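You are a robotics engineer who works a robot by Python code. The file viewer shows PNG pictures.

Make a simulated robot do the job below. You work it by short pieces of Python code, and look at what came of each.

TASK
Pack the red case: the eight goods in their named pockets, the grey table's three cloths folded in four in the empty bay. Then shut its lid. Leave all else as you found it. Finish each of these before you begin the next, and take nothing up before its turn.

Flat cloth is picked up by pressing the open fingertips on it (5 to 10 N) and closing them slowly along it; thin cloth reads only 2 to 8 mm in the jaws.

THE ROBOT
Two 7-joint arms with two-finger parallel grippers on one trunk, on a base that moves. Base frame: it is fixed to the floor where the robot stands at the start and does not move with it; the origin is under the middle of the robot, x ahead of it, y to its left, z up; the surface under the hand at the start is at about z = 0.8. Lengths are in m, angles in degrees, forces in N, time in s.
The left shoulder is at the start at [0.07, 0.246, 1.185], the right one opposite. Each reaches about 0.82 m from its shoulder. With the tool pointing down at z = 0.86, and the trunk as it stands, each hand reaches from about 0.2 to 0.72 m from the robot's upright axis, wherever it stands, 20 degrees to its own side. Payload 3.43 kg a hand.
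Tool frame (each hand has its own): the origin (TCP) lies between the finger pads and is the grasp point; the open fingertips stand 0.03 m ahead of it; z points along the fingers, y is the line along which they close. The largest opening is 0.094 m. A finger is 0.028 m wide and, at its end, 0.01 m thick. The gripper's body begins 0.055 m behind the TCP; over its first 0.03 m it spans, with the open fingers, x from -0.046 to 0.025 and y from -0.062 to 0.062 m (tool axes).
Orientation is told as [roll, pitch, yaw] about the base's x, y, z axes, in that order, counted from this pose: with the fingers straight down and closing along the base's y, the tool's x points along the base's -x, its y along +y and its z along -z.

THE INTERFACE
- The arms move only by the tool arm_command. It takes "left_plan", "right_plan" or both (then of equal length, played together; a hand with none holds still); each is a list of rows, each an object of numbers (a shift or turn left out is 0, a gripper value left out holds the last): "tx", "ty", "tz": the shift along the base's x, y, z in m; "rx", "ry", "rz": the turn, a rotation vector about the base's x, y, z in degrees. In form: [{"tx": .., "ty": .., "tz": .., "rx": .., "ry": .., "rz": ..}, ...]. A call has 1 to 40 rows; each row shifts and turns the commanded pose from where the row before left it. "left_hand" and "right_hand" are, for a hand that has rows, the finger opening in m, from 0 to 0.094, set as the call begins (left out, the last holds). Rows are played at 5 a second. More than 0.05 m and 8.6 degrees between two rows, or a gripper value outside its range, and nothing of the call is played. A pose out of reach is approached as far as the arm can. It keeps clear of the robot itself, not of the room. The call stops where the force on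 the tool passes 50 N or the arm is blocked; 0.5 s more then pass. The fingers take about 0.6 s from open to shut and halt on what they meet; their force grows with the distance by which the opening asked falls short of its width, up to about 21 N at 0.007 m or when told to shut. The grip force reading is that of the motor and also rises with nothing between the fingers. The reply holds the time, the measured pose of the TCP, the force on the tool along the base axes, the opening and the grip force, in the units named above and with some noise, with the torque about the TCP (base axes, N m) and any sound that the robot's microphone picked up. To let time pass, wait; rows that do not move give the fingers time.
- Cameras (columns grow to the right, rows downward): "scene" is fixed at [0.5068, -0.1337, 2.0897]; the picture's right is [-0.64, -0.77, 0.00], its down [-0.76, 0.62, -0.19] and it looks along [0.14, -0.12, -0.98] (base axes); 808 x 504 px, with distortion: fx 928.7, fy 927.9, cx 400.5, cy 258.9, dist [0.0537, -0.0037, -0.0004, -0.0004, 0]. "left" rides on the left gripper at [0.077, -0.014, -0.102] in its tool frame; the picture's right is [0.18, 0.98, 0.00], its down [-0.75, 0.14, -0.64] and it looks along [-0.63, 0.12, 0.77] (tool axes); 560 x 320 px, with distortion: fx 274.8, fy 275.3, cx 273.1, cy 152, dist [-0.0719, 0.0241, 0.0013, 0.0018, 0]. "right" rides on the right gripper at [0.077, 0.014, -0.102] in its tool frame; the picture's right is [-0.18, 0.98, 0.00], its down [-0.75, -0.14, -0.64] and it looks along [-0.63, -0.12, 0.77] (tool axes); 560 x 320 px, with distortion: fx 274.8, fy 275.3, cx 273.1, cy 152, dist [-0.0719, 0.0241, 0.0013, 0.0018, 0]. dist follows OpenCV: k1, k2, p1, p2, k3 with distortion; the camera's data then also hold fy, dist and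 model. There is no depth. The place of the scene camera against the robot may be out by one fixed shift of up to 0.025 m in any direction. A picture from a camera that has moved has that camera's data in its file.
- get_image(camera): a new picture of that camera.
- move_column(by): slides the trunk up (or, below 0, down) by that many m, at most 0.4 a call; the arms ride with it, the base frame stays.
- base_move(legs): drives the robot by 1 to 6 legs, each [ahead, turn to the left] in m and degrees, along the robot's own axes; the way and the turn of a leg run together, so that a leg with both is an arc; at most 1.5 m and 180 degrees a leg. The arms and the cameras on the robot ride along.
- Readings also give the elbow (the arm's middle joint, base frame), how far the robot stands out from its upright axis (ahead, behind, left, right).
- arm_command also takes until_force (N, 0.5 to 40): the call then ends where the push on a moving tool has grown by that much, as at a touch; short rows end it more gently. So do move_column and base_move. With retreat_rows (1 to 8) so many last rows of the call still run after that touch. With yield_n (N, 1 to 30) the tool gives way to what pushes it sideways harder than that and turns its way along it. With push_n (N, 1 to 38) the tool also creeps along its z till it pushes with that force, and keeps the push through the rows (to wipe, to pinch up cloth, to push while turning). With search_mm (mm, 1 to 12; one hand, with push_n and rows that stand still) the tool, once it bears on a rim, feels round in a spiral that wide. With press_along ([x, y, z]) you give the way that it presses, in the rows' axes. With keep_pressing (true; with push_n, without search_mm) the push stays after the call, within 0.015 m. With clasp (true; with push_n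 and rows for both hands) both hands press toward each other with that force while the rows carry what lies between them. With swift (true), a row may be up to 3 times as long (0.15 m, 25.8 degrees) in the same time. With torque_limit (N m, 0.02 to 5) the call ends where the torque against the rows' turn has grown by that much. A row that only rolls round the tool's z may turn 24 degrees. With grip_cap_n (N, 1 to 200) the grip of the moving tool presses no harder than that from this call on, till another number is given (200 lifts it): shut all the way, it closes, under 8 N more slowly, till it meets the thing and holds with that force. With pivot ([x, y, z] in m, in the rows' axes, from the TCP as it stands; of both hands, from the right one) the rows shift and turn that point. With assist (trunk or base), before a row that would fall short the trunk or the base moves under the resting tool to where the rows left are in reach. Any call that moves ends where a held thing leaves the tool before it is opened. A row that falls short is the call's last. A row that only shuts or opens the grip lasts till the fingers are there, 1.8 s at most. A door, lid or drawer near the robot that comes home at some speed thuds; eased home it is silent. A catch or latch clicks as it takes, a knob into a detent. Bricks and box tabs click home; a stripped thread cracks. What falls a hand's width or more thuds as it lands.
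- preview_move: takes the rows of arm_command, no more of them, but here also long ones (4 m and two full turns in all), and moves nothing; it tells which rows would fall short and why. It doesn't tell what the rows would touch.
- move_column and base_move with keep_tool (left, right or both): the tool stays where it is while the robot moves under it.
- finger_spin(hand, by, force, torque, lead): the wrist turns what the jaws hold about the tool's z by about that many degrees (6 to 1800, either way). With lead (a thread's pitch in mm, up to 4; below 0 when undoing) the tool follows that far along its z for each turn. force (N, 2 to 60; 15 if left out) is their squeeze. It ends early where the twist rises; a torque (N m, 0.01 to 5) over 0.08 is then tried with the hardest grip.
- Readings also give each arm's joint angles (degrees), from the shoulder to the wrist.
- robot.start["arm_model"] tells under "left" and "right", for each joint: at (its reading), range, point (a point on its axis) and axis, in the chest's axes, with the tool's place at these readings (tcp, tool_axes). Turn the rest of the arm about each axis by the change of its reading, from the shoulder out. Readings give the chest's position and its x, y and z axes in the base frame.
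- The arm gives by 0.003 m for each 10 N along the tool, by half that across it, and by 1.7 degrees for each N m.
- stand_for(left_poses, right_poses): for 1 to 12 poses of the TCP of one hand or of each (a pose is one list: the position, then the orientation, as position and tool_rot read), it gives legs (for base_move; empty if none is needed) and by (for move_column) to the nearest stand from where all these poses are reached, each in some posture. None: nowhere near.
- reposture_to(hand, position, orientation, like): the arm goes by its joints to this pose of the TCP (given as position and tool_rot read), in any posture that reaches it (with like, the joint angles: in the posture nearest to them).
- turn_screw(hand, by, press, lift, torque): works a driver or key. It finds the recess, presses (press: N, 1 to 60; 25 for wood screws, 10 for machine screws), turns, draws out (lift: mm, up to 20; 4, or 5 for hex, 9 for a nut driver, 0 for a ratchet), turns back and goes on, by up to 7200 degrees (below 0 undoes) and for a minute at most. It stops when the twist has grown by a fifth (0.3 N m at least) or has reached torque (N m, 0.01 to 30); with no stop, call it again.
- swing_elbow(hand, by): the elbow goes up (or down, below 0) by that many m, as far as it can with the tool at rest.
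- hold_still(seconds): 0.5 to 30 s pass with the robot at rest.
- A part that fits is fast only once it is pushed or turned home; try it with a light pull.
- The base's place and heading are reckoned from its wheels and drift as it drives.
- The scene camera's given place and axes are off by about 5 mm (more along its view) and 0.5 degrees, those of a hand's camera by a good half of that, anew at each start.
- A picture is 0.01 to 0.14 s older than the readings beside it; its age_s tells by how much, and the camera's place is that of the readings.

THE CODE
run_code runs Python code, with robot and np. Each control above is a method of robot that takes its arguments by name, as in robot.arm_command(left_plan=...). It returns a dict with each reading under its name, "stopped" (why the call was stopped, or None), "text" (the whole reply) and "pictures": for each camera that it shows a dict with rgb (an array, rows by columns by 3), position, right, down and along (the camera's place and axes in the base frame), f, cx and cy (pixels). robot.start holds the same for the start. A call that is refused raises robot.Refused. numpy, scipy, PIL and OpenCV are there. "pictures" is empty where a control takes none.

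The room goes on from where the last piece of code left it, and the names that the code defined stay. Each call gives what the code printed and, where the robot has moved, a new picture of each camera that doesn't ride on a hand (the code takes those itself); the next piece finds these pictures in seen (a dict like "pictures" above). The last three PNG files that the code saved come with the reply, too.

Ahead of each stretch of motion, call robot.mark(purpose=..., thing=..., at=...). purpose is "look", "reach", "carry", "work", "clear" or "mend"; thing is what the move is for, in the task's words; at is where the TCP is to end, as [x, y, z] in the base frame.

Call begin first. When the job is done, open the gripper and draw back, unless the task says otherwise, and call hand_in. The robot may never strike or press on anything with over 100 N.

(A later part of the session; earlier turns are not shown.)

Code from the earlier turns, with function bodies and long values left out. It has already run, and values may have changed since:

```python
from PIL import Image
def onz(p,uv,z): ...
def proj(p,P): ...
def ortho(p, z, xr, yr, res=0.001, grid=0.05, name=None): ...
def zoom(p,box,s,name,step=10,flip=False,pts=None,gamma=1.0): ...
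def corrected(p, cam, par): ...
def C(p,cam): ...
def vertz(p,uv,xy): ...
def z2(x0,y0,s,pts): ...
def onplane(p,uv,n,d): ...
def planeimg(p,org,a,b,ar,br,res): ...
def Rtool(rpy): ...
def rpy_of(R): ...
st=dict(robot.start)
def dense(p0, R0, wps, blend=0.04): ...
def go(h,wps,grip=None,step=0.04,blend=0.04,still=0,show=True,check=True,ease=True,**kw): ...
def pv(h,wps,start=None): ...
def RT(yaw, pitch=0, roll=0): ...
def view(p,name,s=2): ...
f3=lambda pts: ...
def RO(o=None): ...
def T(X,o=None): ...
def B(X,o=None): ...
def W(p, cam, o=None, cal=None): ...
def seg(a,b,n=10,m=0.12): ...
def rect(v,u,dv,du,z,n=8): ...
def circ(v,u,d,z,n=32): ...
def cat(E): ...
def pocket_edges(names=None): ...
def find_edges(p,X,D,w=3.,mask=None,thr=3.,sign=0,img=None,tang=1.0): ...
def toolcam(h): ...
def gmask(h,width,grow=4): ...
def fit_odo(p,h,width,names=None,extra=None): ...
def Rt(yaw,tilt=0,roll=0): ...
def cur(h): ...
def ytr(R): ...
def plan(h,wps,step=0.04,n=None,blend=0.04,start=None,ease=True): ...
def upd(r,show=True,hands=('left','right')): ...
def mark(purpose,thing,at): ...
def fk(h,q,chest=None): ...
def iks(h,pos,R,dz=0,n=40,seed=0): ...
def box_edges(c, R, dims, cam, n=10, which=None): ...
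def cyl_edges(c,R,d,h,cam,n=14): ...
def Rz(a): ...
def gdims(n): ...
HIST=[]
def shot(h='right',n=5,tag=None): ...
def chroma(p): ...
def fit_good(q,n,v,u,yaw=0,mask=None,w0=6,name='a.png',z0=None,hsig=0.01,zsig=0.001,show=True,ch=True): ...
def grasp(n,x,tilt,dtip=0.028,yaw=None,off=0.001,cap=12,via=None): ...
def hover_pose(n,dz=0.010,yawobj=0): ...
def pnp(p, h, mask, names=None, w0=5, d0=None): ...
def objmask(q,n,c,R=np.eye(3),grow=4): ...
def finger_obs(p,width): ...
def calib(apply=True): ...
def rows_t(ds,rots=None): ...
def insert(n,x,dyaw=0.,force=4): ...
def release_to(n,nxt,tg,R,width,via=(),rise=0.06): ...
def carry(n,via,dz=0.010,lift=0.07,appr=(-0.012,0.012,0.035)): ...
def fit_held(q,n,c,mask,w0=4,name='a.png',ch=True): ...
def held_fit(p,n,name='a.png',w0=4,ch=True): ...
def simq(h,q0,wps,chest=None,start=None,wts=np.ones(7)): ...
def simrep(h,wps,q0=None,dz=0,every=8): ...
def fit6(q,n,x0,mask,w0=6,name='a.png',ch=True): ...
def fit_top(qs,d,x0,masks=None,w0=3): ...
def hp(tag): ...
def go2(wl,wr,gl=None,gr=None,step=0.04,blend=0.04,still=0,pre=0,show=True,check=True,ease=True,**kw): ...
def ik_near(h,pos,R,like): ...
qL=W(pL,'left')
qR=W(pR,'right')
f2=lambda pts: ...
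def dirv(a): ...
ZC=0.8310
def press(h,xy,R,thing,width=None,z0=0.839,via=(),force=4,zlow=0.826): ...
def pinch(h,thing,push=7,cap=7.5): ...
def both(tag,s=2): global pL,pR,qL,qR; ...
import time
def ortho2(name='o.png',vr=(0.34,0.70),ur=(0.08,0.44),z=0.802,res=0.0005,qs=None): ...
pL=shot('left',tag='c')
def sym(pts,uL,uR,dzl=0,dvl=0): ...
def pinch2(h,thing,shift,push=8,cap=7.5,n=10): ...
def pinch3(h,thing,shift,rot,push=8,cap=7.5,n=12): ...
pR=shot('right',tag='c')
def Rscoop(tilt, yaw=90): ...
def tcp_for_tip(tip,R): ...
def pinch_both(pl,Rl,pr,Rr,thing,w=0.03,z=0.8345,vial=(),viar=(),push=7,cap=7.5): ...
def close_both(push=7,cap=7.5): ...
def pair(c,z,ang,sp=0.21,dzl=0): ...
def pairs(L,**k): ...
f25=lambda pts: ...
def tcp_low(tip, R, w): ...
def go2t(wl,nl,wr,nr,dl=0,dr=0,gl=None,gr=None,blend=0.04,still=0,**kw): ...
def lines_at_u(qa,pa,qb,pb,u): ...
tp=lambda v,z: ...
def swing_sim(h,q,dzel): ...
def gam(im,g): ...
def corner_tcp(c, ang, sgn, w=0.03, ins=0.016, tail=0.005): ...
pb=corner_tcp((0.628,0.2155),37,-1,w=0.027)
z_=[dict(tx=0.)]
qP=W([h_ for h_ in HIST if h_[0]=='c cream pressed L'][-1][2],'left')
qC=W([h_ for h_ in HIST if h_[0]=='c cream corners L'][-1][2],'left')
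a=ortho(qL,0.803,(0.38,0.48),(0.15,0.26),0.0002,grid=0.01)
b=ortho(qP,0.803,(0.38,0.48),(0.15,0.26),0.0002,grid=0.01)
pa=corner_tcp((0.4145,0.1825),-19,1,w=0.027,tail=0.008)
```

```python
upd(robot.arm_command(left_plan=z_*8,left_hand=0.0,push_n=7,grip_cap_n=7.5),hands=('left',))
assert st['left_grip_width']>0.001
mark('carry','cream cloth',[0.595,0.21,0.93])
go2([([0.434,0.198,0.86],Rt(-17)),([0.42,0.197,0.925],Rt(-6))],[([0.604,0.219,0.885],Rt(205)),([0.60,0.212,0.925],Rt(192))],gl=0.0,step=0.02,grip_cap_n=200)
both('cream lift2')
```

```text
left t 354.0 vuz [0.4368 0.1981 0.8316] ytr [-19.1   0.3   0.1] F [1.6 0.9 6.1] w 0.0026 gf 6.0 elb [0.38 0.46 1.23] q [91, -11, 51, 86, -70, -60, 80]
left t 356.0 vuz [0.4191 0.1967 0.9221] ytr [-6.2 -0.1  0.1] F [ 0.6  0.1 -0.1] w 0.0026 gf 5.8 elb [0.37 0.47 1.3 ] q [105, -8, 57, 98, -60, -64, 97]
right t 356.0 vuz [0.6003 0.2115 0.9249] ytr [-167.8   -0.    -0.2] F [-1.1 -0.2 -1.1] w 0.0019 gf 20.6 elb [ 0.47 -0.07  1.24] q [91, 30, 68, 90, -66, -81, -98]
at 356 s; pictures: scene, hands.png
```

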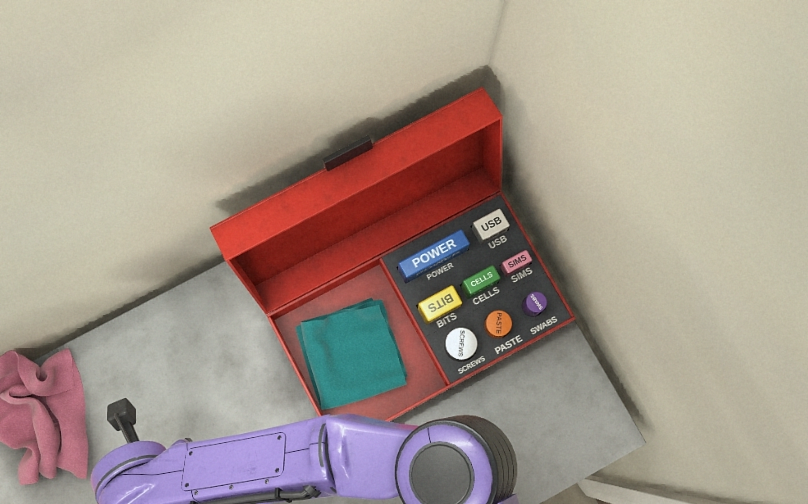

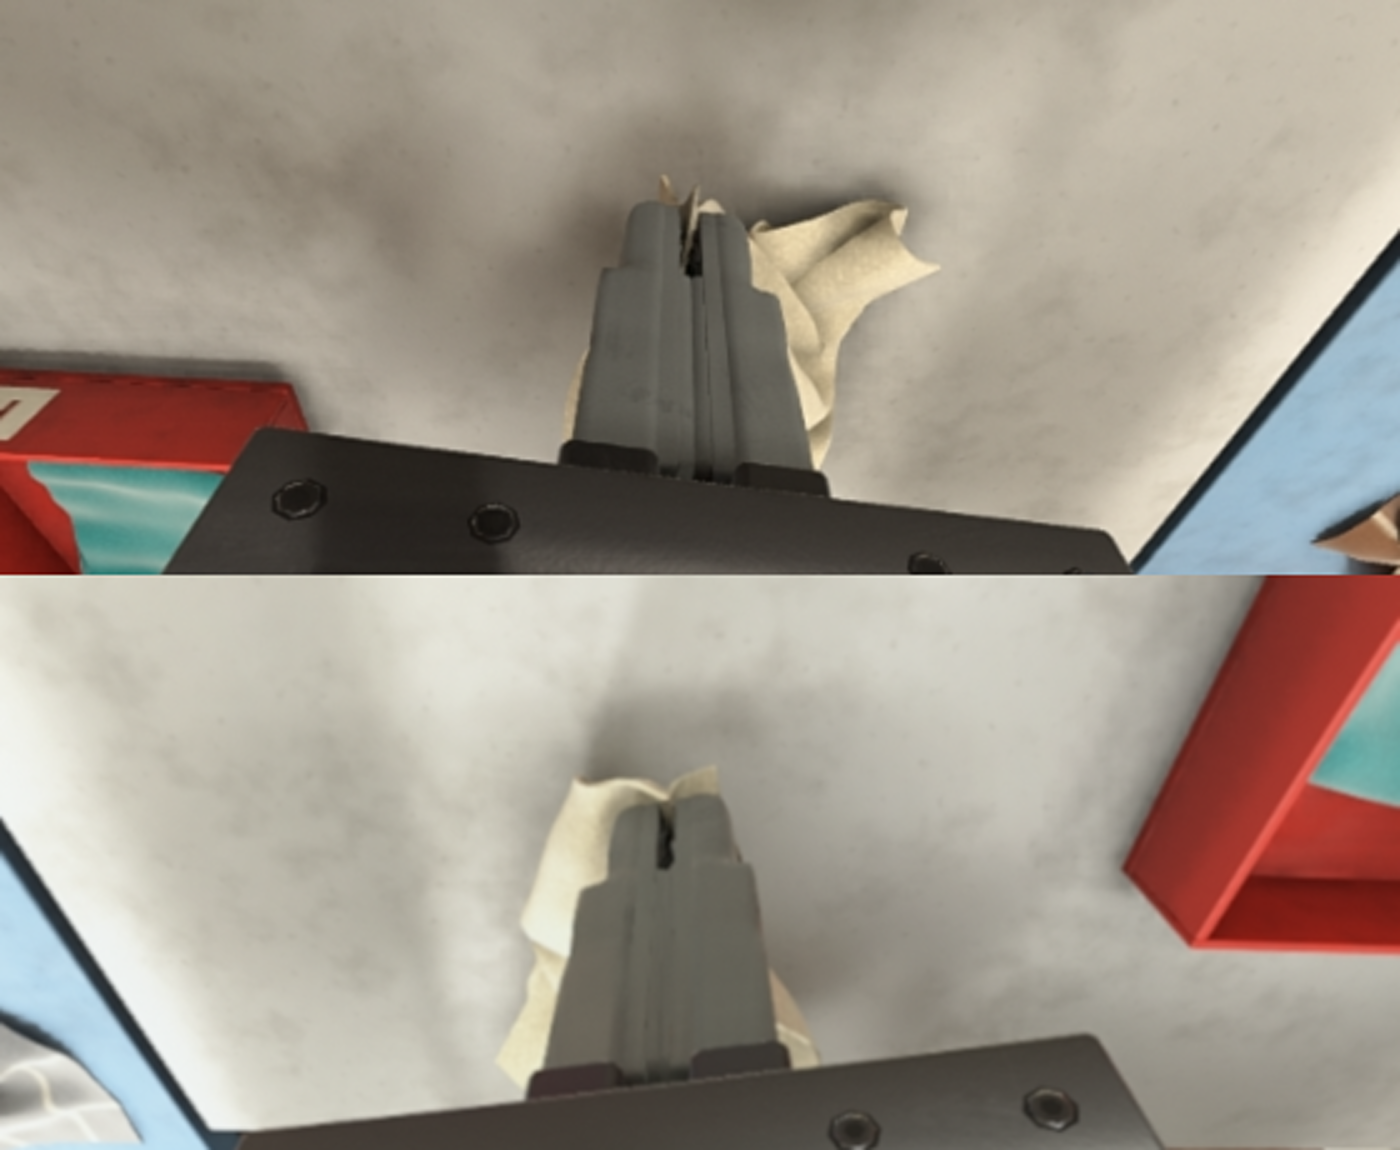

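```python
wl,wr=pairs([((0.50,0.195),1.01,92,0.192),((0.48,0.175),1.075,90,0.198),((0.452,0.156),1.085,90,0.20)])
mark('carry','cream cloth',wr[-1][0])
go2(wl,wr,step=0.025,still=3)
both('cream hang')
```

```text
left t 359.0 vuz [0.3526 0.1559 1.0852] ytr [ 0.4 -0.2 -0.2] F [ 2.  -0.  -0.5] w 0.0026 gf 5.6 elb [0.33 0.47 1.4 ] q [126, -6, 75, 108, -37, -76, 112]
right t 359.0 vuz [0.5523 0.1559 1.0849] ytr [179.7  -0.2   0. ] F [-1.8  0.  -0.8] w 0.0019 gf 20.4 elb [ 0.43 -0.15  1.32] q [113, 46, 69, 112, -47, -97, -77]
at 359 s; pictures: scene, hands.png
```

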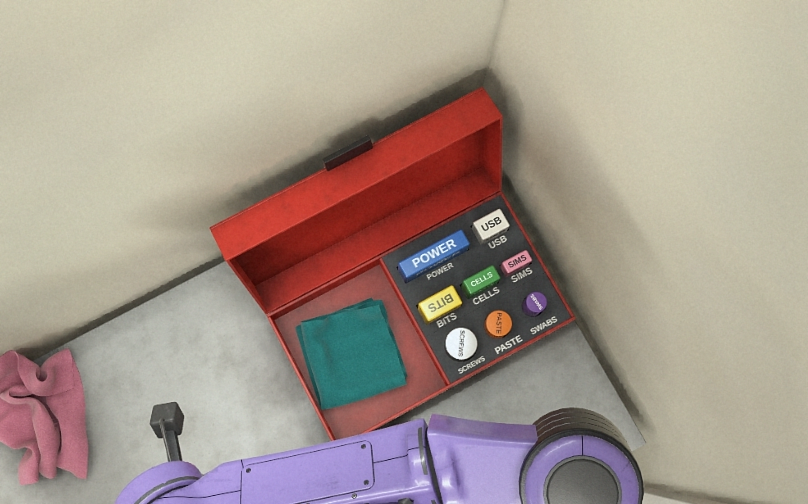

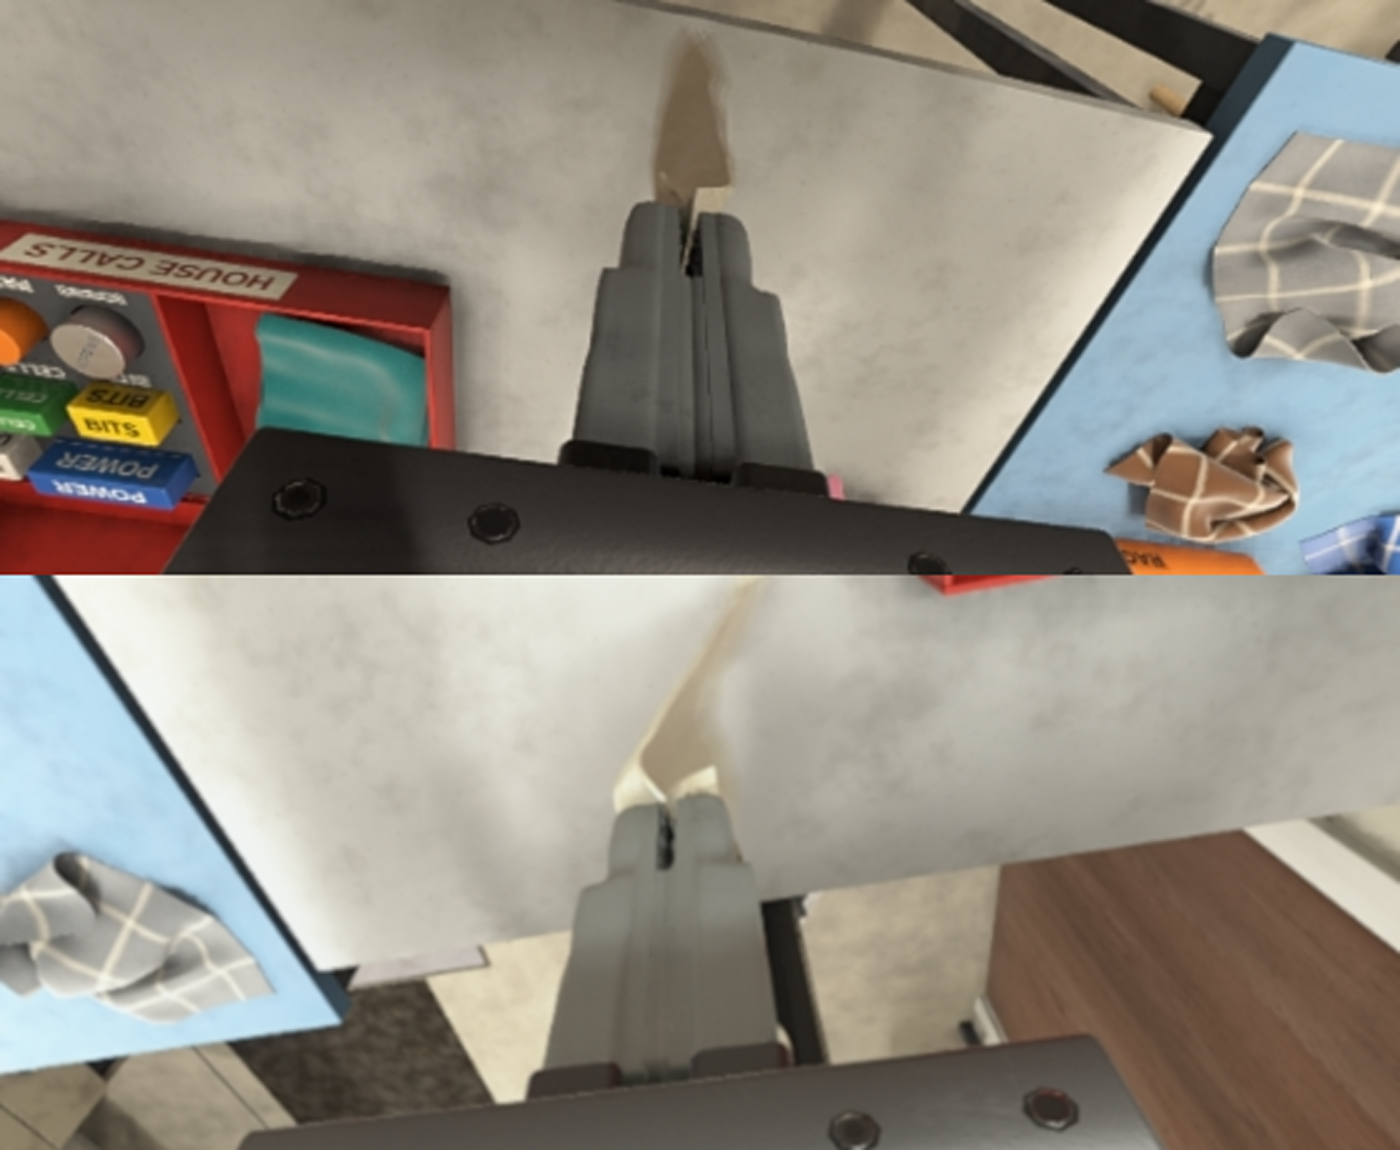

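```python
both('cream hang2')
a=zoom(pL,(220,0,340,130),6,None); b=zoom(pR,(220,0,340,130),6,None,gamma=1.5); Image.fromarray(np.hstack([a,b])).save('z.png')
```

```text
at 362 s; pictures: hands.png, z.png
```

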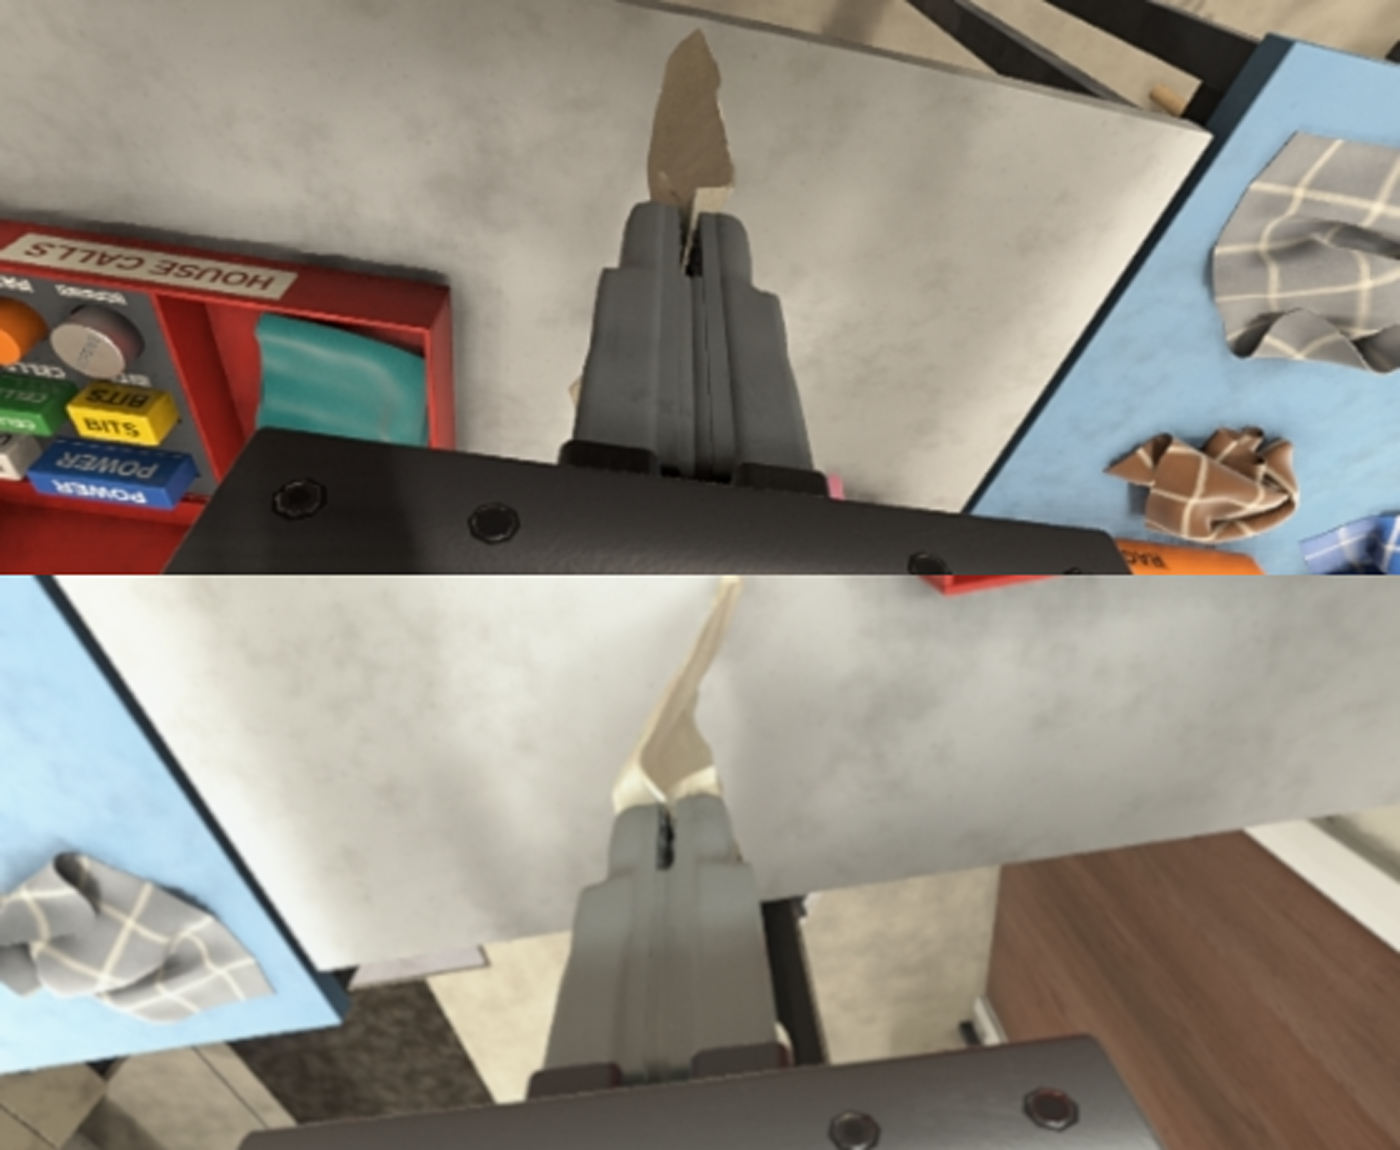

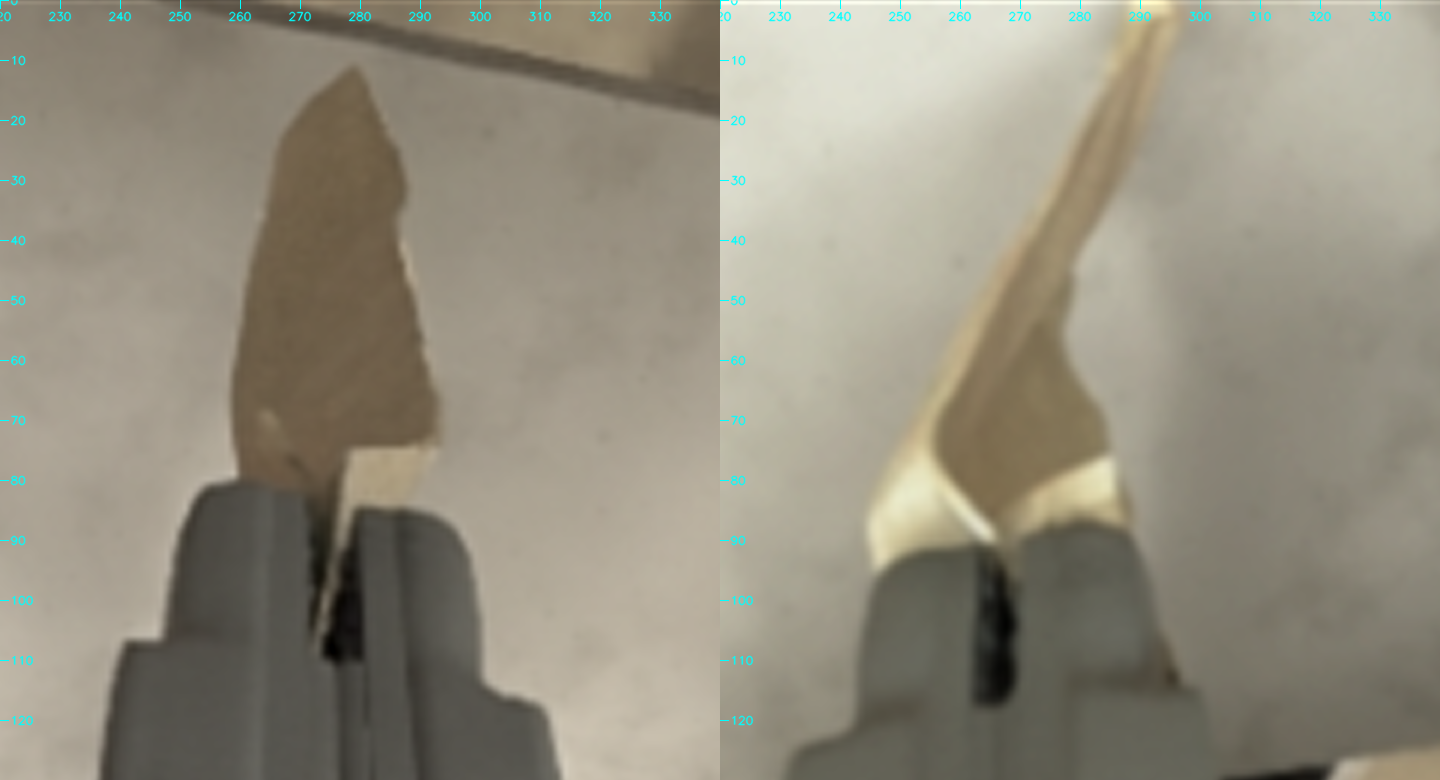

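```python
for z in(0.83,0.845,0.86): print(z,onz(qL,np.array([[279,11],[267,22],[259,65],[293,72],[228,157]]),z),onz(qR,np.array([[292,0]]),z))
print(qL['position'],qR['position'])
X=onz(qL,[279,11],0.845); print(proj(qR,np.array([X,onz(qL,[279,11],0.86)])))
zoom(pR,(270,80,340,200),6,'z.png',gamma=1.2,pts=proj(qR,np.array([onz(qL,[279,11],z) for z in np.arange(0.81,0.9,0.01)])))
```

```text
0.83 [[0.3522 0.1628 0.83  ]
 [0.3674 0.1509 0.83  ]
 [0.4238 0.1502 0.83  ]
 [0.4248 0.1976 0.83  ]
 [0.596  0.1238 0.83  ]] [[0.5641 0.1308 0.83  ]]
0.845 [[0.349  0.1619 0.845 ]
 [0.3636 0.1506 0.845 ]
 [0.4177 0.1499 0.845 ]
 [0.4186 0.1952 0.845 ]
 [0.5826 0.1245 0.845 ]] [[0.5669 0.1312 0.845 ]]
0.86 [[0.3459 0.1611 0.86  ]
 [0.3598 0.1502 0.86  ]
 [0.4115 0.1495 0.86  ]
 [0.4124 0.1929 0.86  ]
 [0.5693 0.1253 0.86  ]] [[0.5697 0.1316 0.86  ]]
[0.2771 0.1418 1.1874] [0.6305 0.1404 1.1864]
[[292.6713 151.2832]
 [294.0328 158.7916]]
at 362 s; pictures: z.png
```

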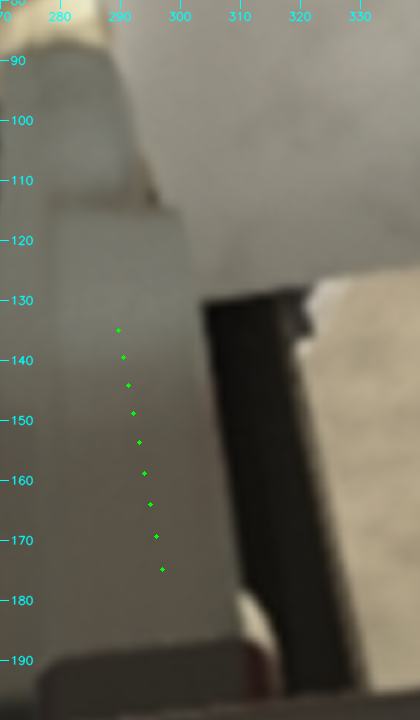

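```python
vc=0.447
wl,wr=pairs([((vc,0.160),1.066,90,0.199,0.010),((vc,0.178),1.04,90,0.199,0.010),((vc,0.302),0.919,90,0.199,0.010)])
mark('work','cream cloth',wr[-1][0])
go2(wl,wr,step=0.018,blend=0.015,still=2)
both('cream half'); ortho2('o.png',vr=(0.29,0.62),ur=(0.10,0.40))
```

```text
left t 365.7 vuz [0.3474 0.3021 0.9286] ytr [-0.2  0.1  0.2] F [ 1.1  0.1 -0.7] w 0.0026 gf 6.3 elb [0.35 0.54 1.35] q [116, 7, 49, 126, -74, -54, 111]
right t 365.7 vuz [0.5461 0.3028 0.9193] ytr [-179.7    0.1    0.1] F [-2.2 -0.  -0.3] w 0.0019 gf 21.0 elb [0.48 0.   1.24] q [91, 16, 67, 87, -65, -80, -75]
at 366 s; pictures: scene, hands.png, o.png
```

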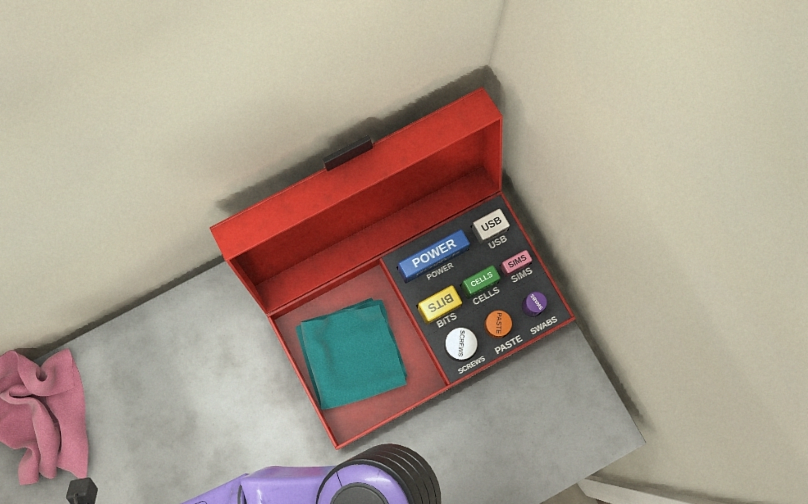

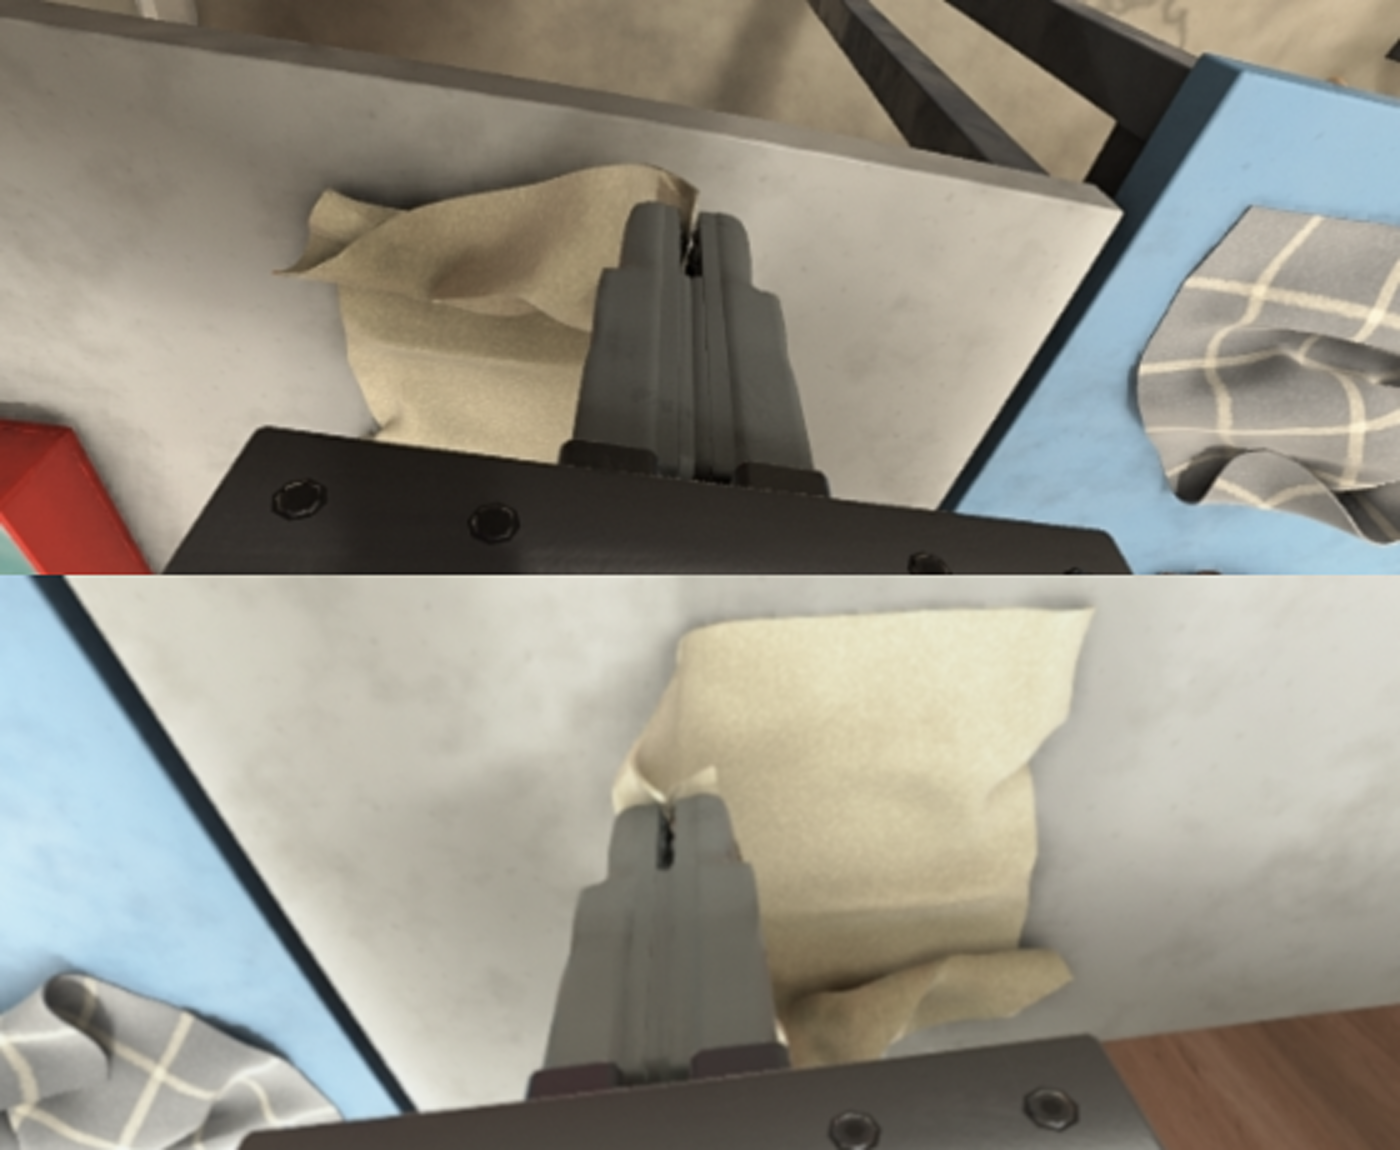

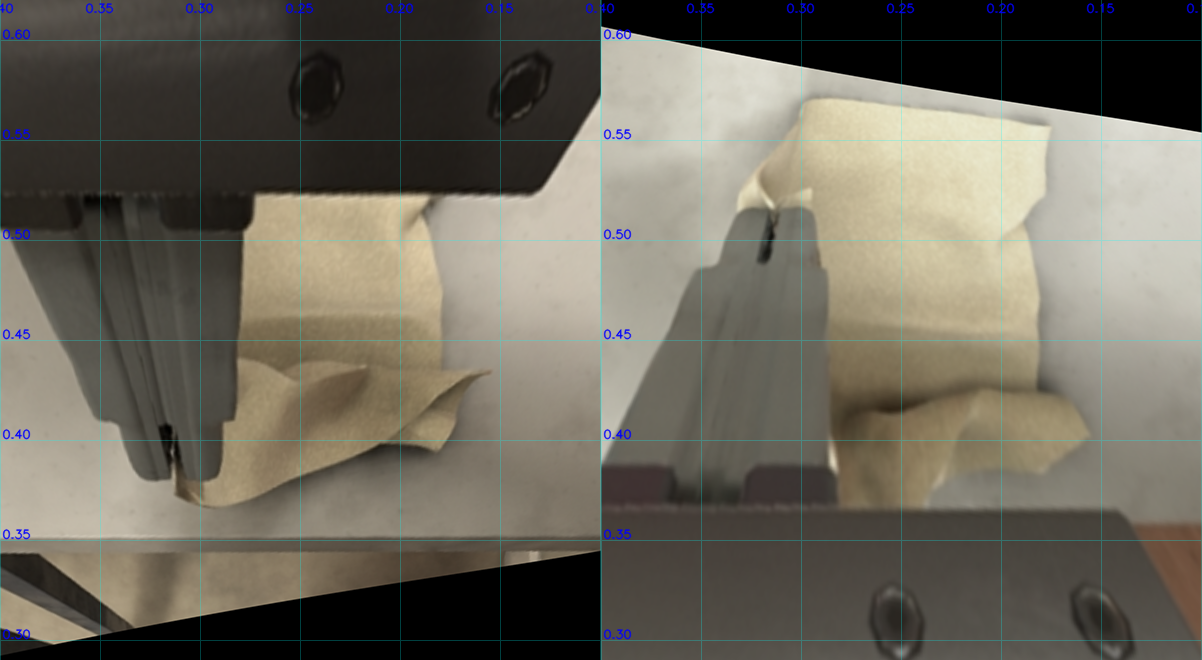

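```python
wl,wr=pairs([((vc,0.24),1.01,90,0.20,0.005),((vc,0.18),1.075,90,0.203,0.0),((vc,0.14),1.085,90,0.205,0.0)])
mark('mend','cream cloth',wr[-1][0])
go2(wl,wr,step=0.022,still=4)
time.sleep(1.5)
both('cream hang3')
a=zoom(pL,(220,0,340,130),6,None); b=zoom(pR,(220,0,340,130),6,None,gamma=1.5); Image.fromarray(np.hstack([a,b])).save('z.png')
```

```text
left t 369.2 vuz [0.3447 0.1389 1.0853] ytr [-0.1  0.  -0.2] F [ 2.8  0.7 -0.2] w 0.0026 gf 6.2 elb [0.32 0.45 1.41] q [127, -9, 76, 106, -36, -75, 112]
right t 369.2 vuz [0.5486 0.1391 1.0853] ytr [179.8   0.3   0.1] F [-3.3 -0.1 -0.6] w 0.0019 gf 20.6 elb [ 0.42 -0.17  1.32] q [113, 50, 70, 114, -47, -99, -78]
at 370 s; pictures: scene, hands.png, z.png
```

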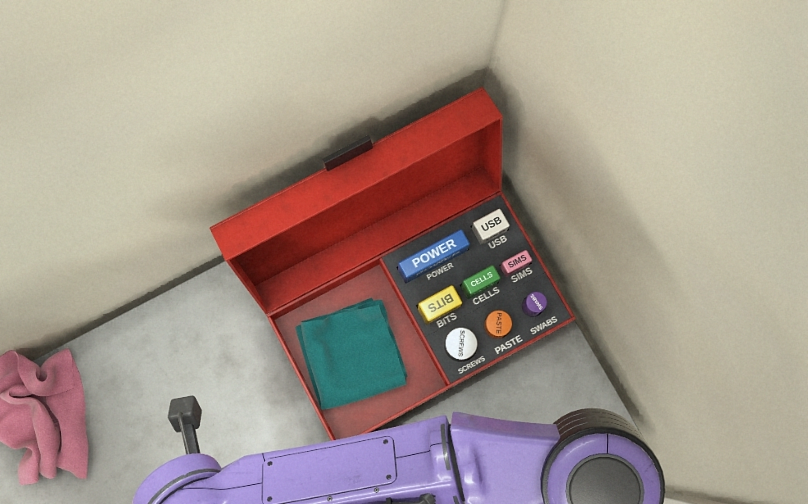

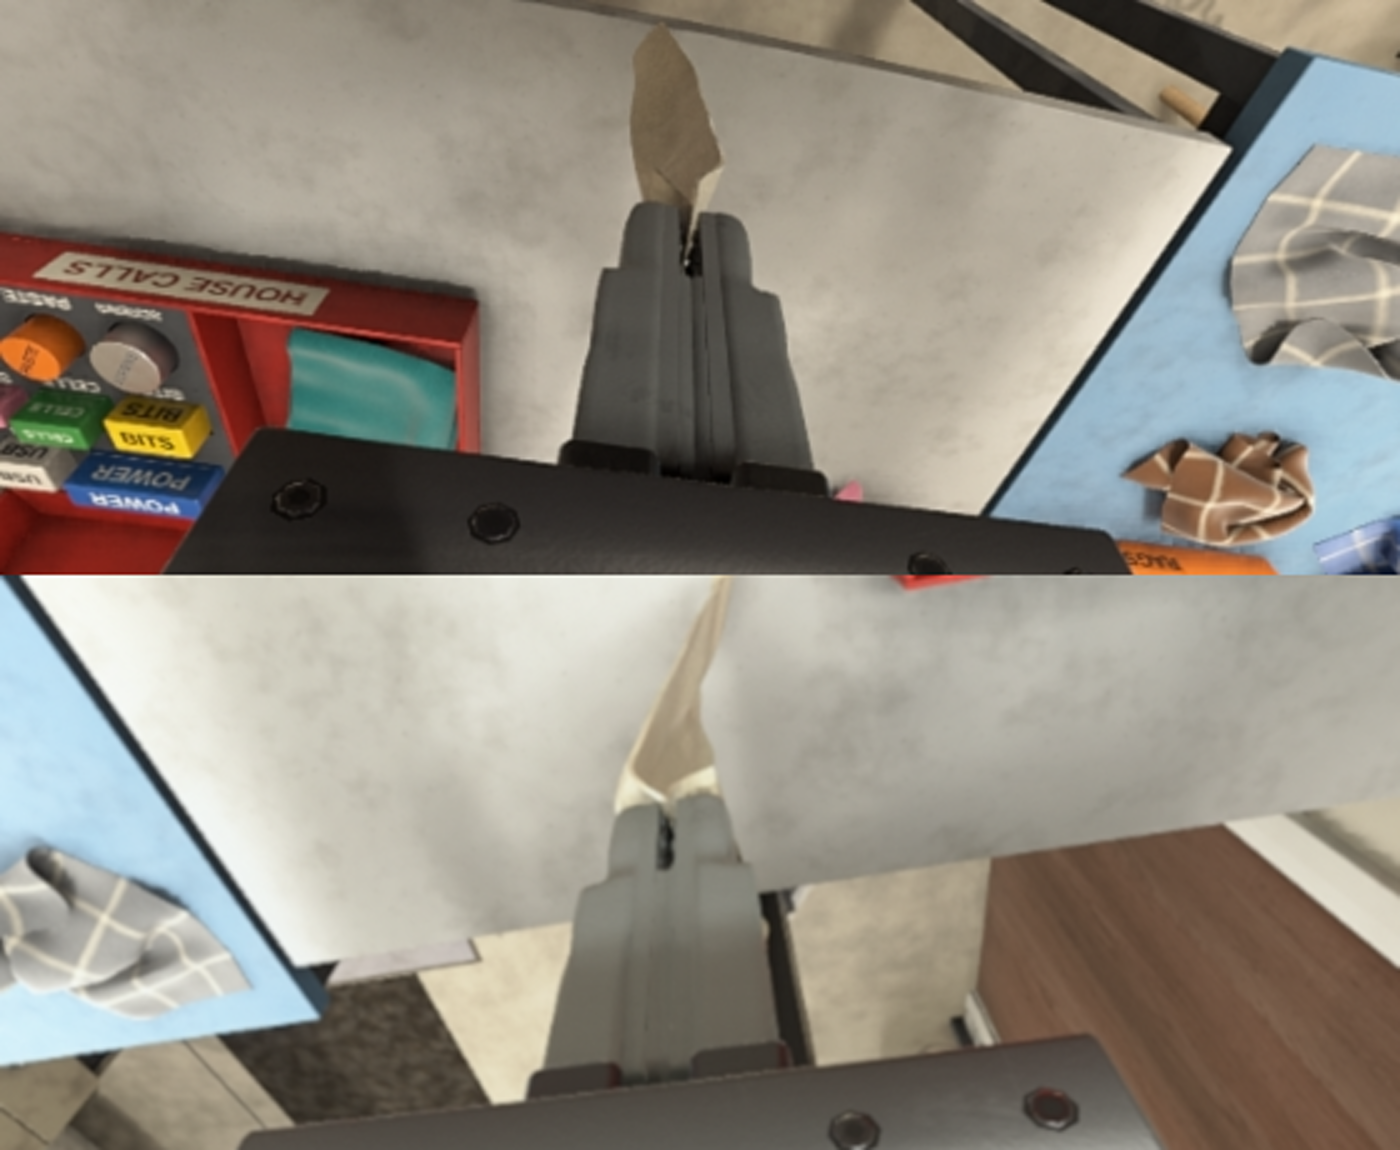

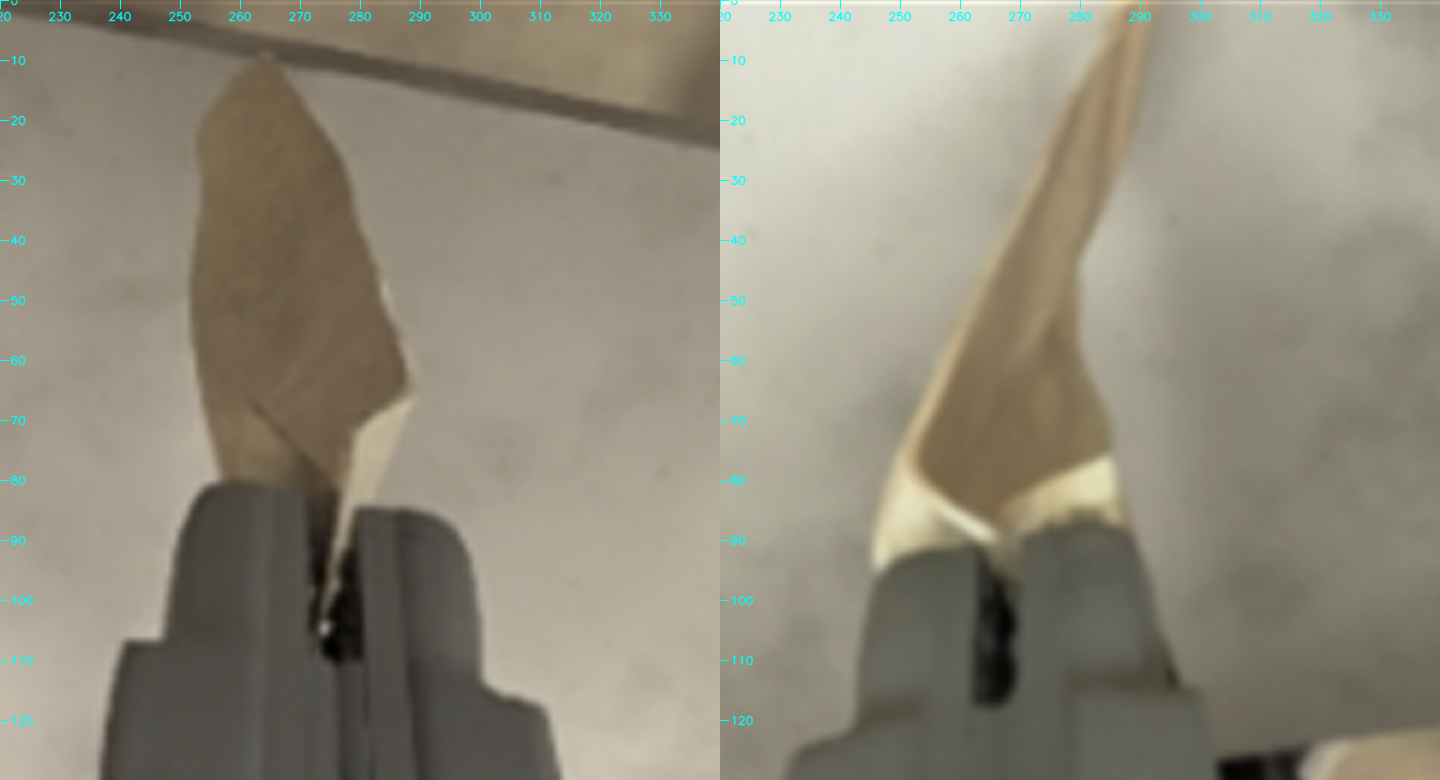

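```python
wl,wr=pairs([((vc,0.10),1.072,90,0.204,0.003),((vc,0.10),1.056,90,0.204,0.003),((vc,0.16),1.032,90,0.204,0.003),((vc,0.225),1.0,90,0.203,0.003)])
mark('work','cream cloth',wr[-1][0])
go2(wl,wr,step=0.012,blend=0.012,still=1)
both('cream graze'); ortho2('o.png',vr=(0.29,0.62),ur=(0.08,0.38))
```

```text
left t 374.7 vuz [0.3457 0.226  1.0029] ytr [-0.1  0.1 -0. ] F [ 2.7  0.4 -0.4] w 0.0026 gf 6.3 elb [0.33 0.5  1.39] q [123, 0, 62, 121, -53, -61, 110]
right t 374.7 vuz [0.5493 0.2252 0.9993] ytr [179.9  -0.1  -0.2] F [-4.2 -0.3 -0.5] w 0.0019 gf 20.9 elb [ 0.46 -0.09  1.28] q [102, 33, 68, 104, -59, -86, -75]
at 375 s; pictures: scene, hands.png, o.png
```

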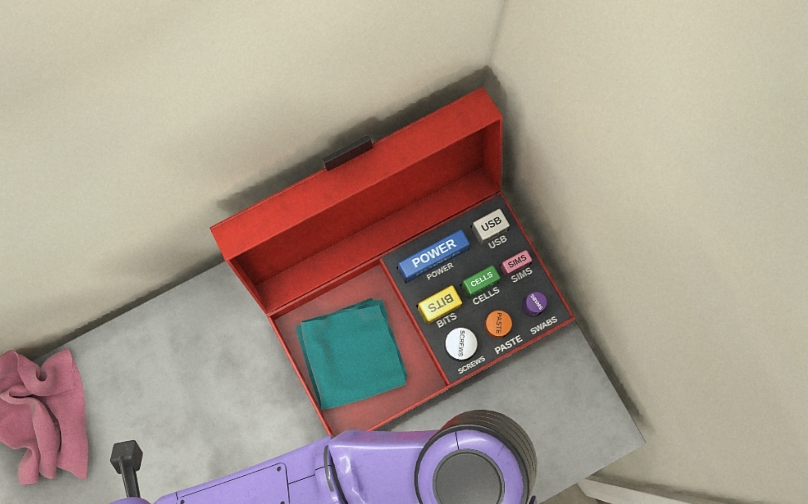

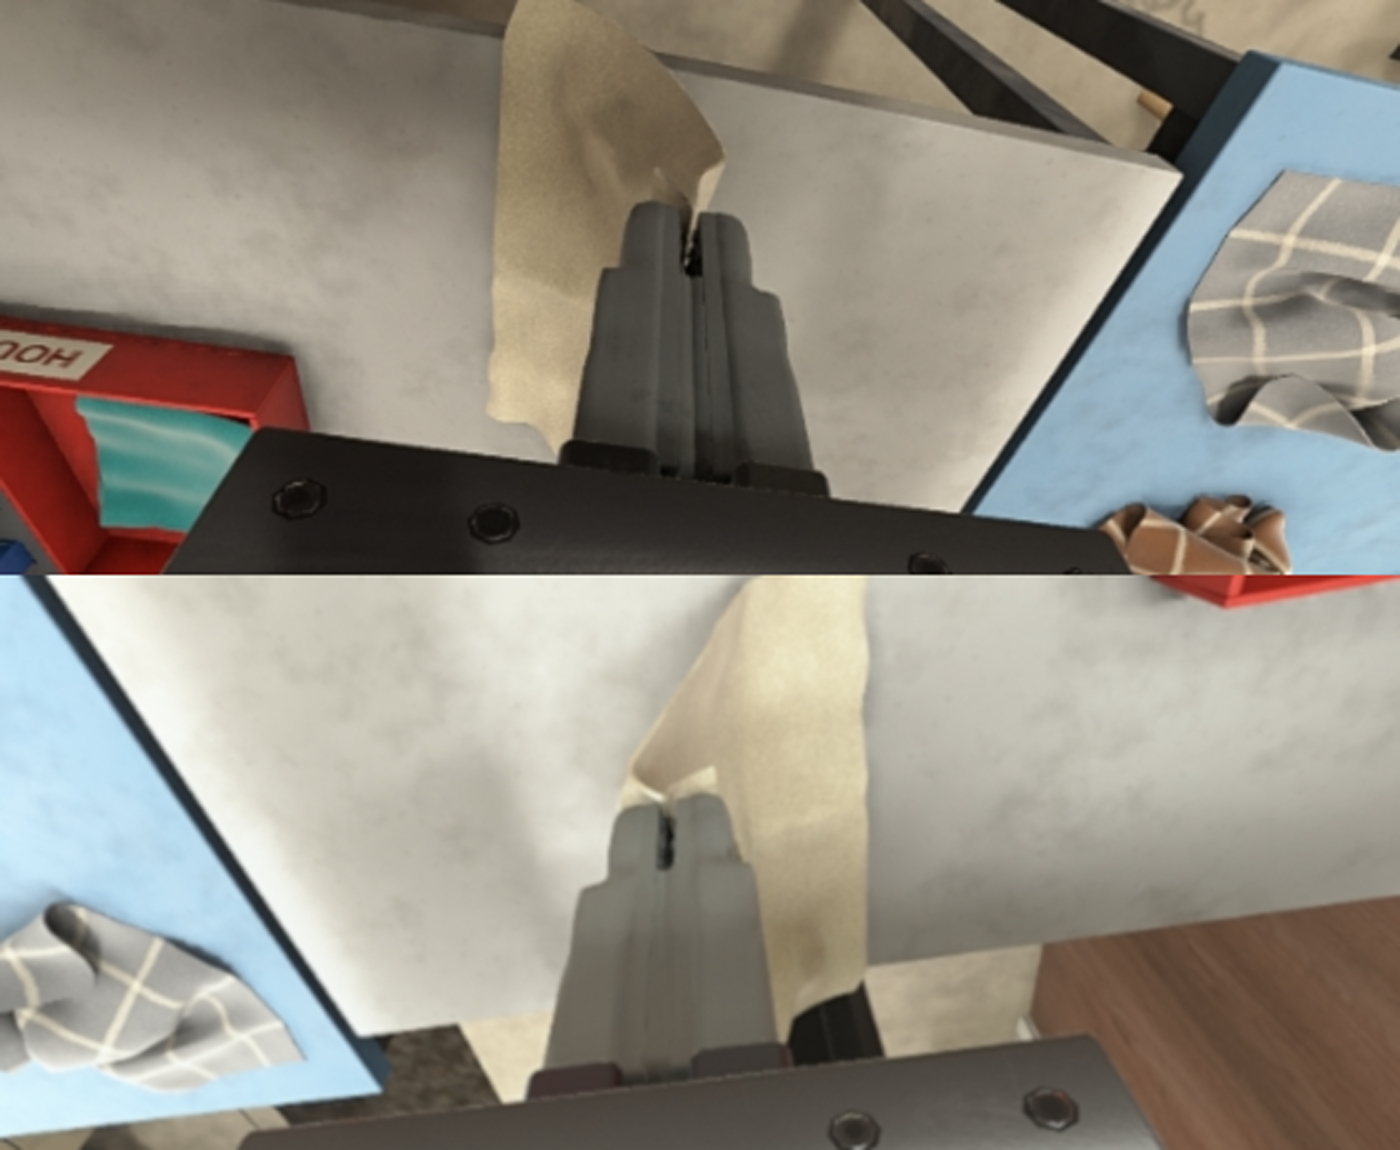

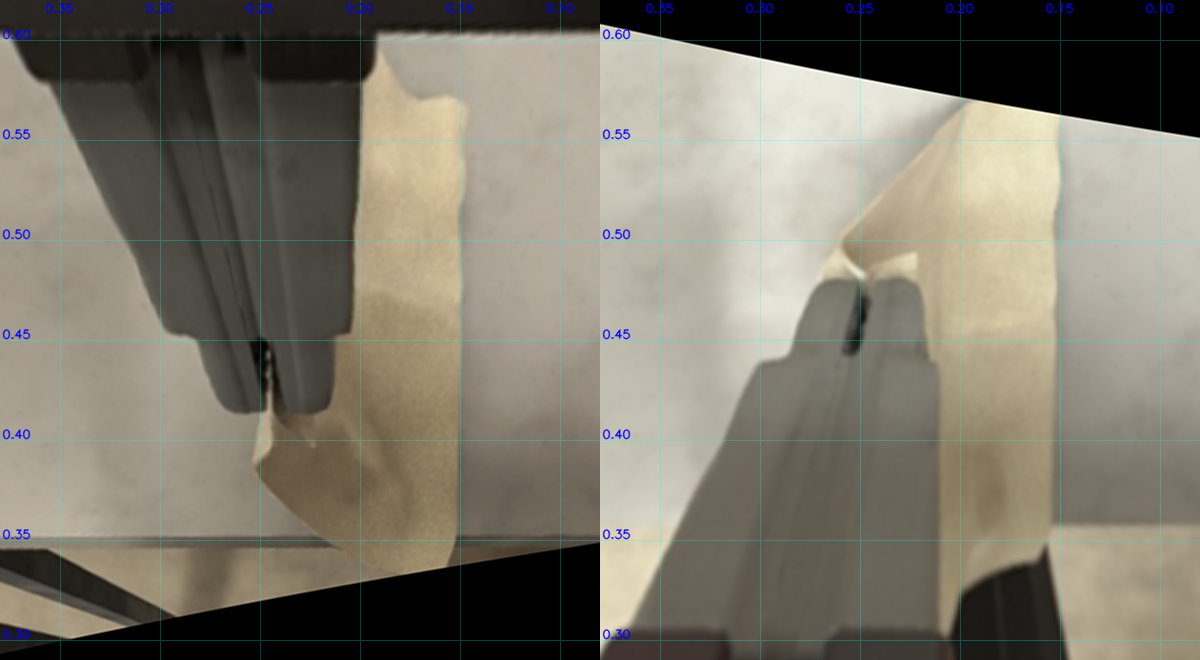

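```python
wl,wr=pairs([((vc,0.30),0.922,90,0.202,0.003)])
mark('work','cream cloth',wr[-1][0])
go2(wl,wr,step=0.016,still=1)
both('cream half2'); ortho2('o.png',vr=(0.29,0.62),ur=(0.10,0.40))
```

```text
left t 377.5 vuz [0.3459 0.3002 0.9245] ytr [ 0.3 -0.4  0.1] F [1. 1. 0.] w 0.0026 gf 5.8 elb [0.35 0.53 1.36] q [117, 5, 48, 126, -74, -51, 111]
right t 377.5 vuz [0.5477 0.2997 0.9222] ytr [179.9  -0.1  -0.2] F [-1.9 -0.1 -0.6] w 0.0019 gf 21.0 elb [ 0.48 -0.    1.24] q [91, 16, 67, 88, -65, -80, -75]
at 378 s; pictures: scene, hands.png, o.png
```

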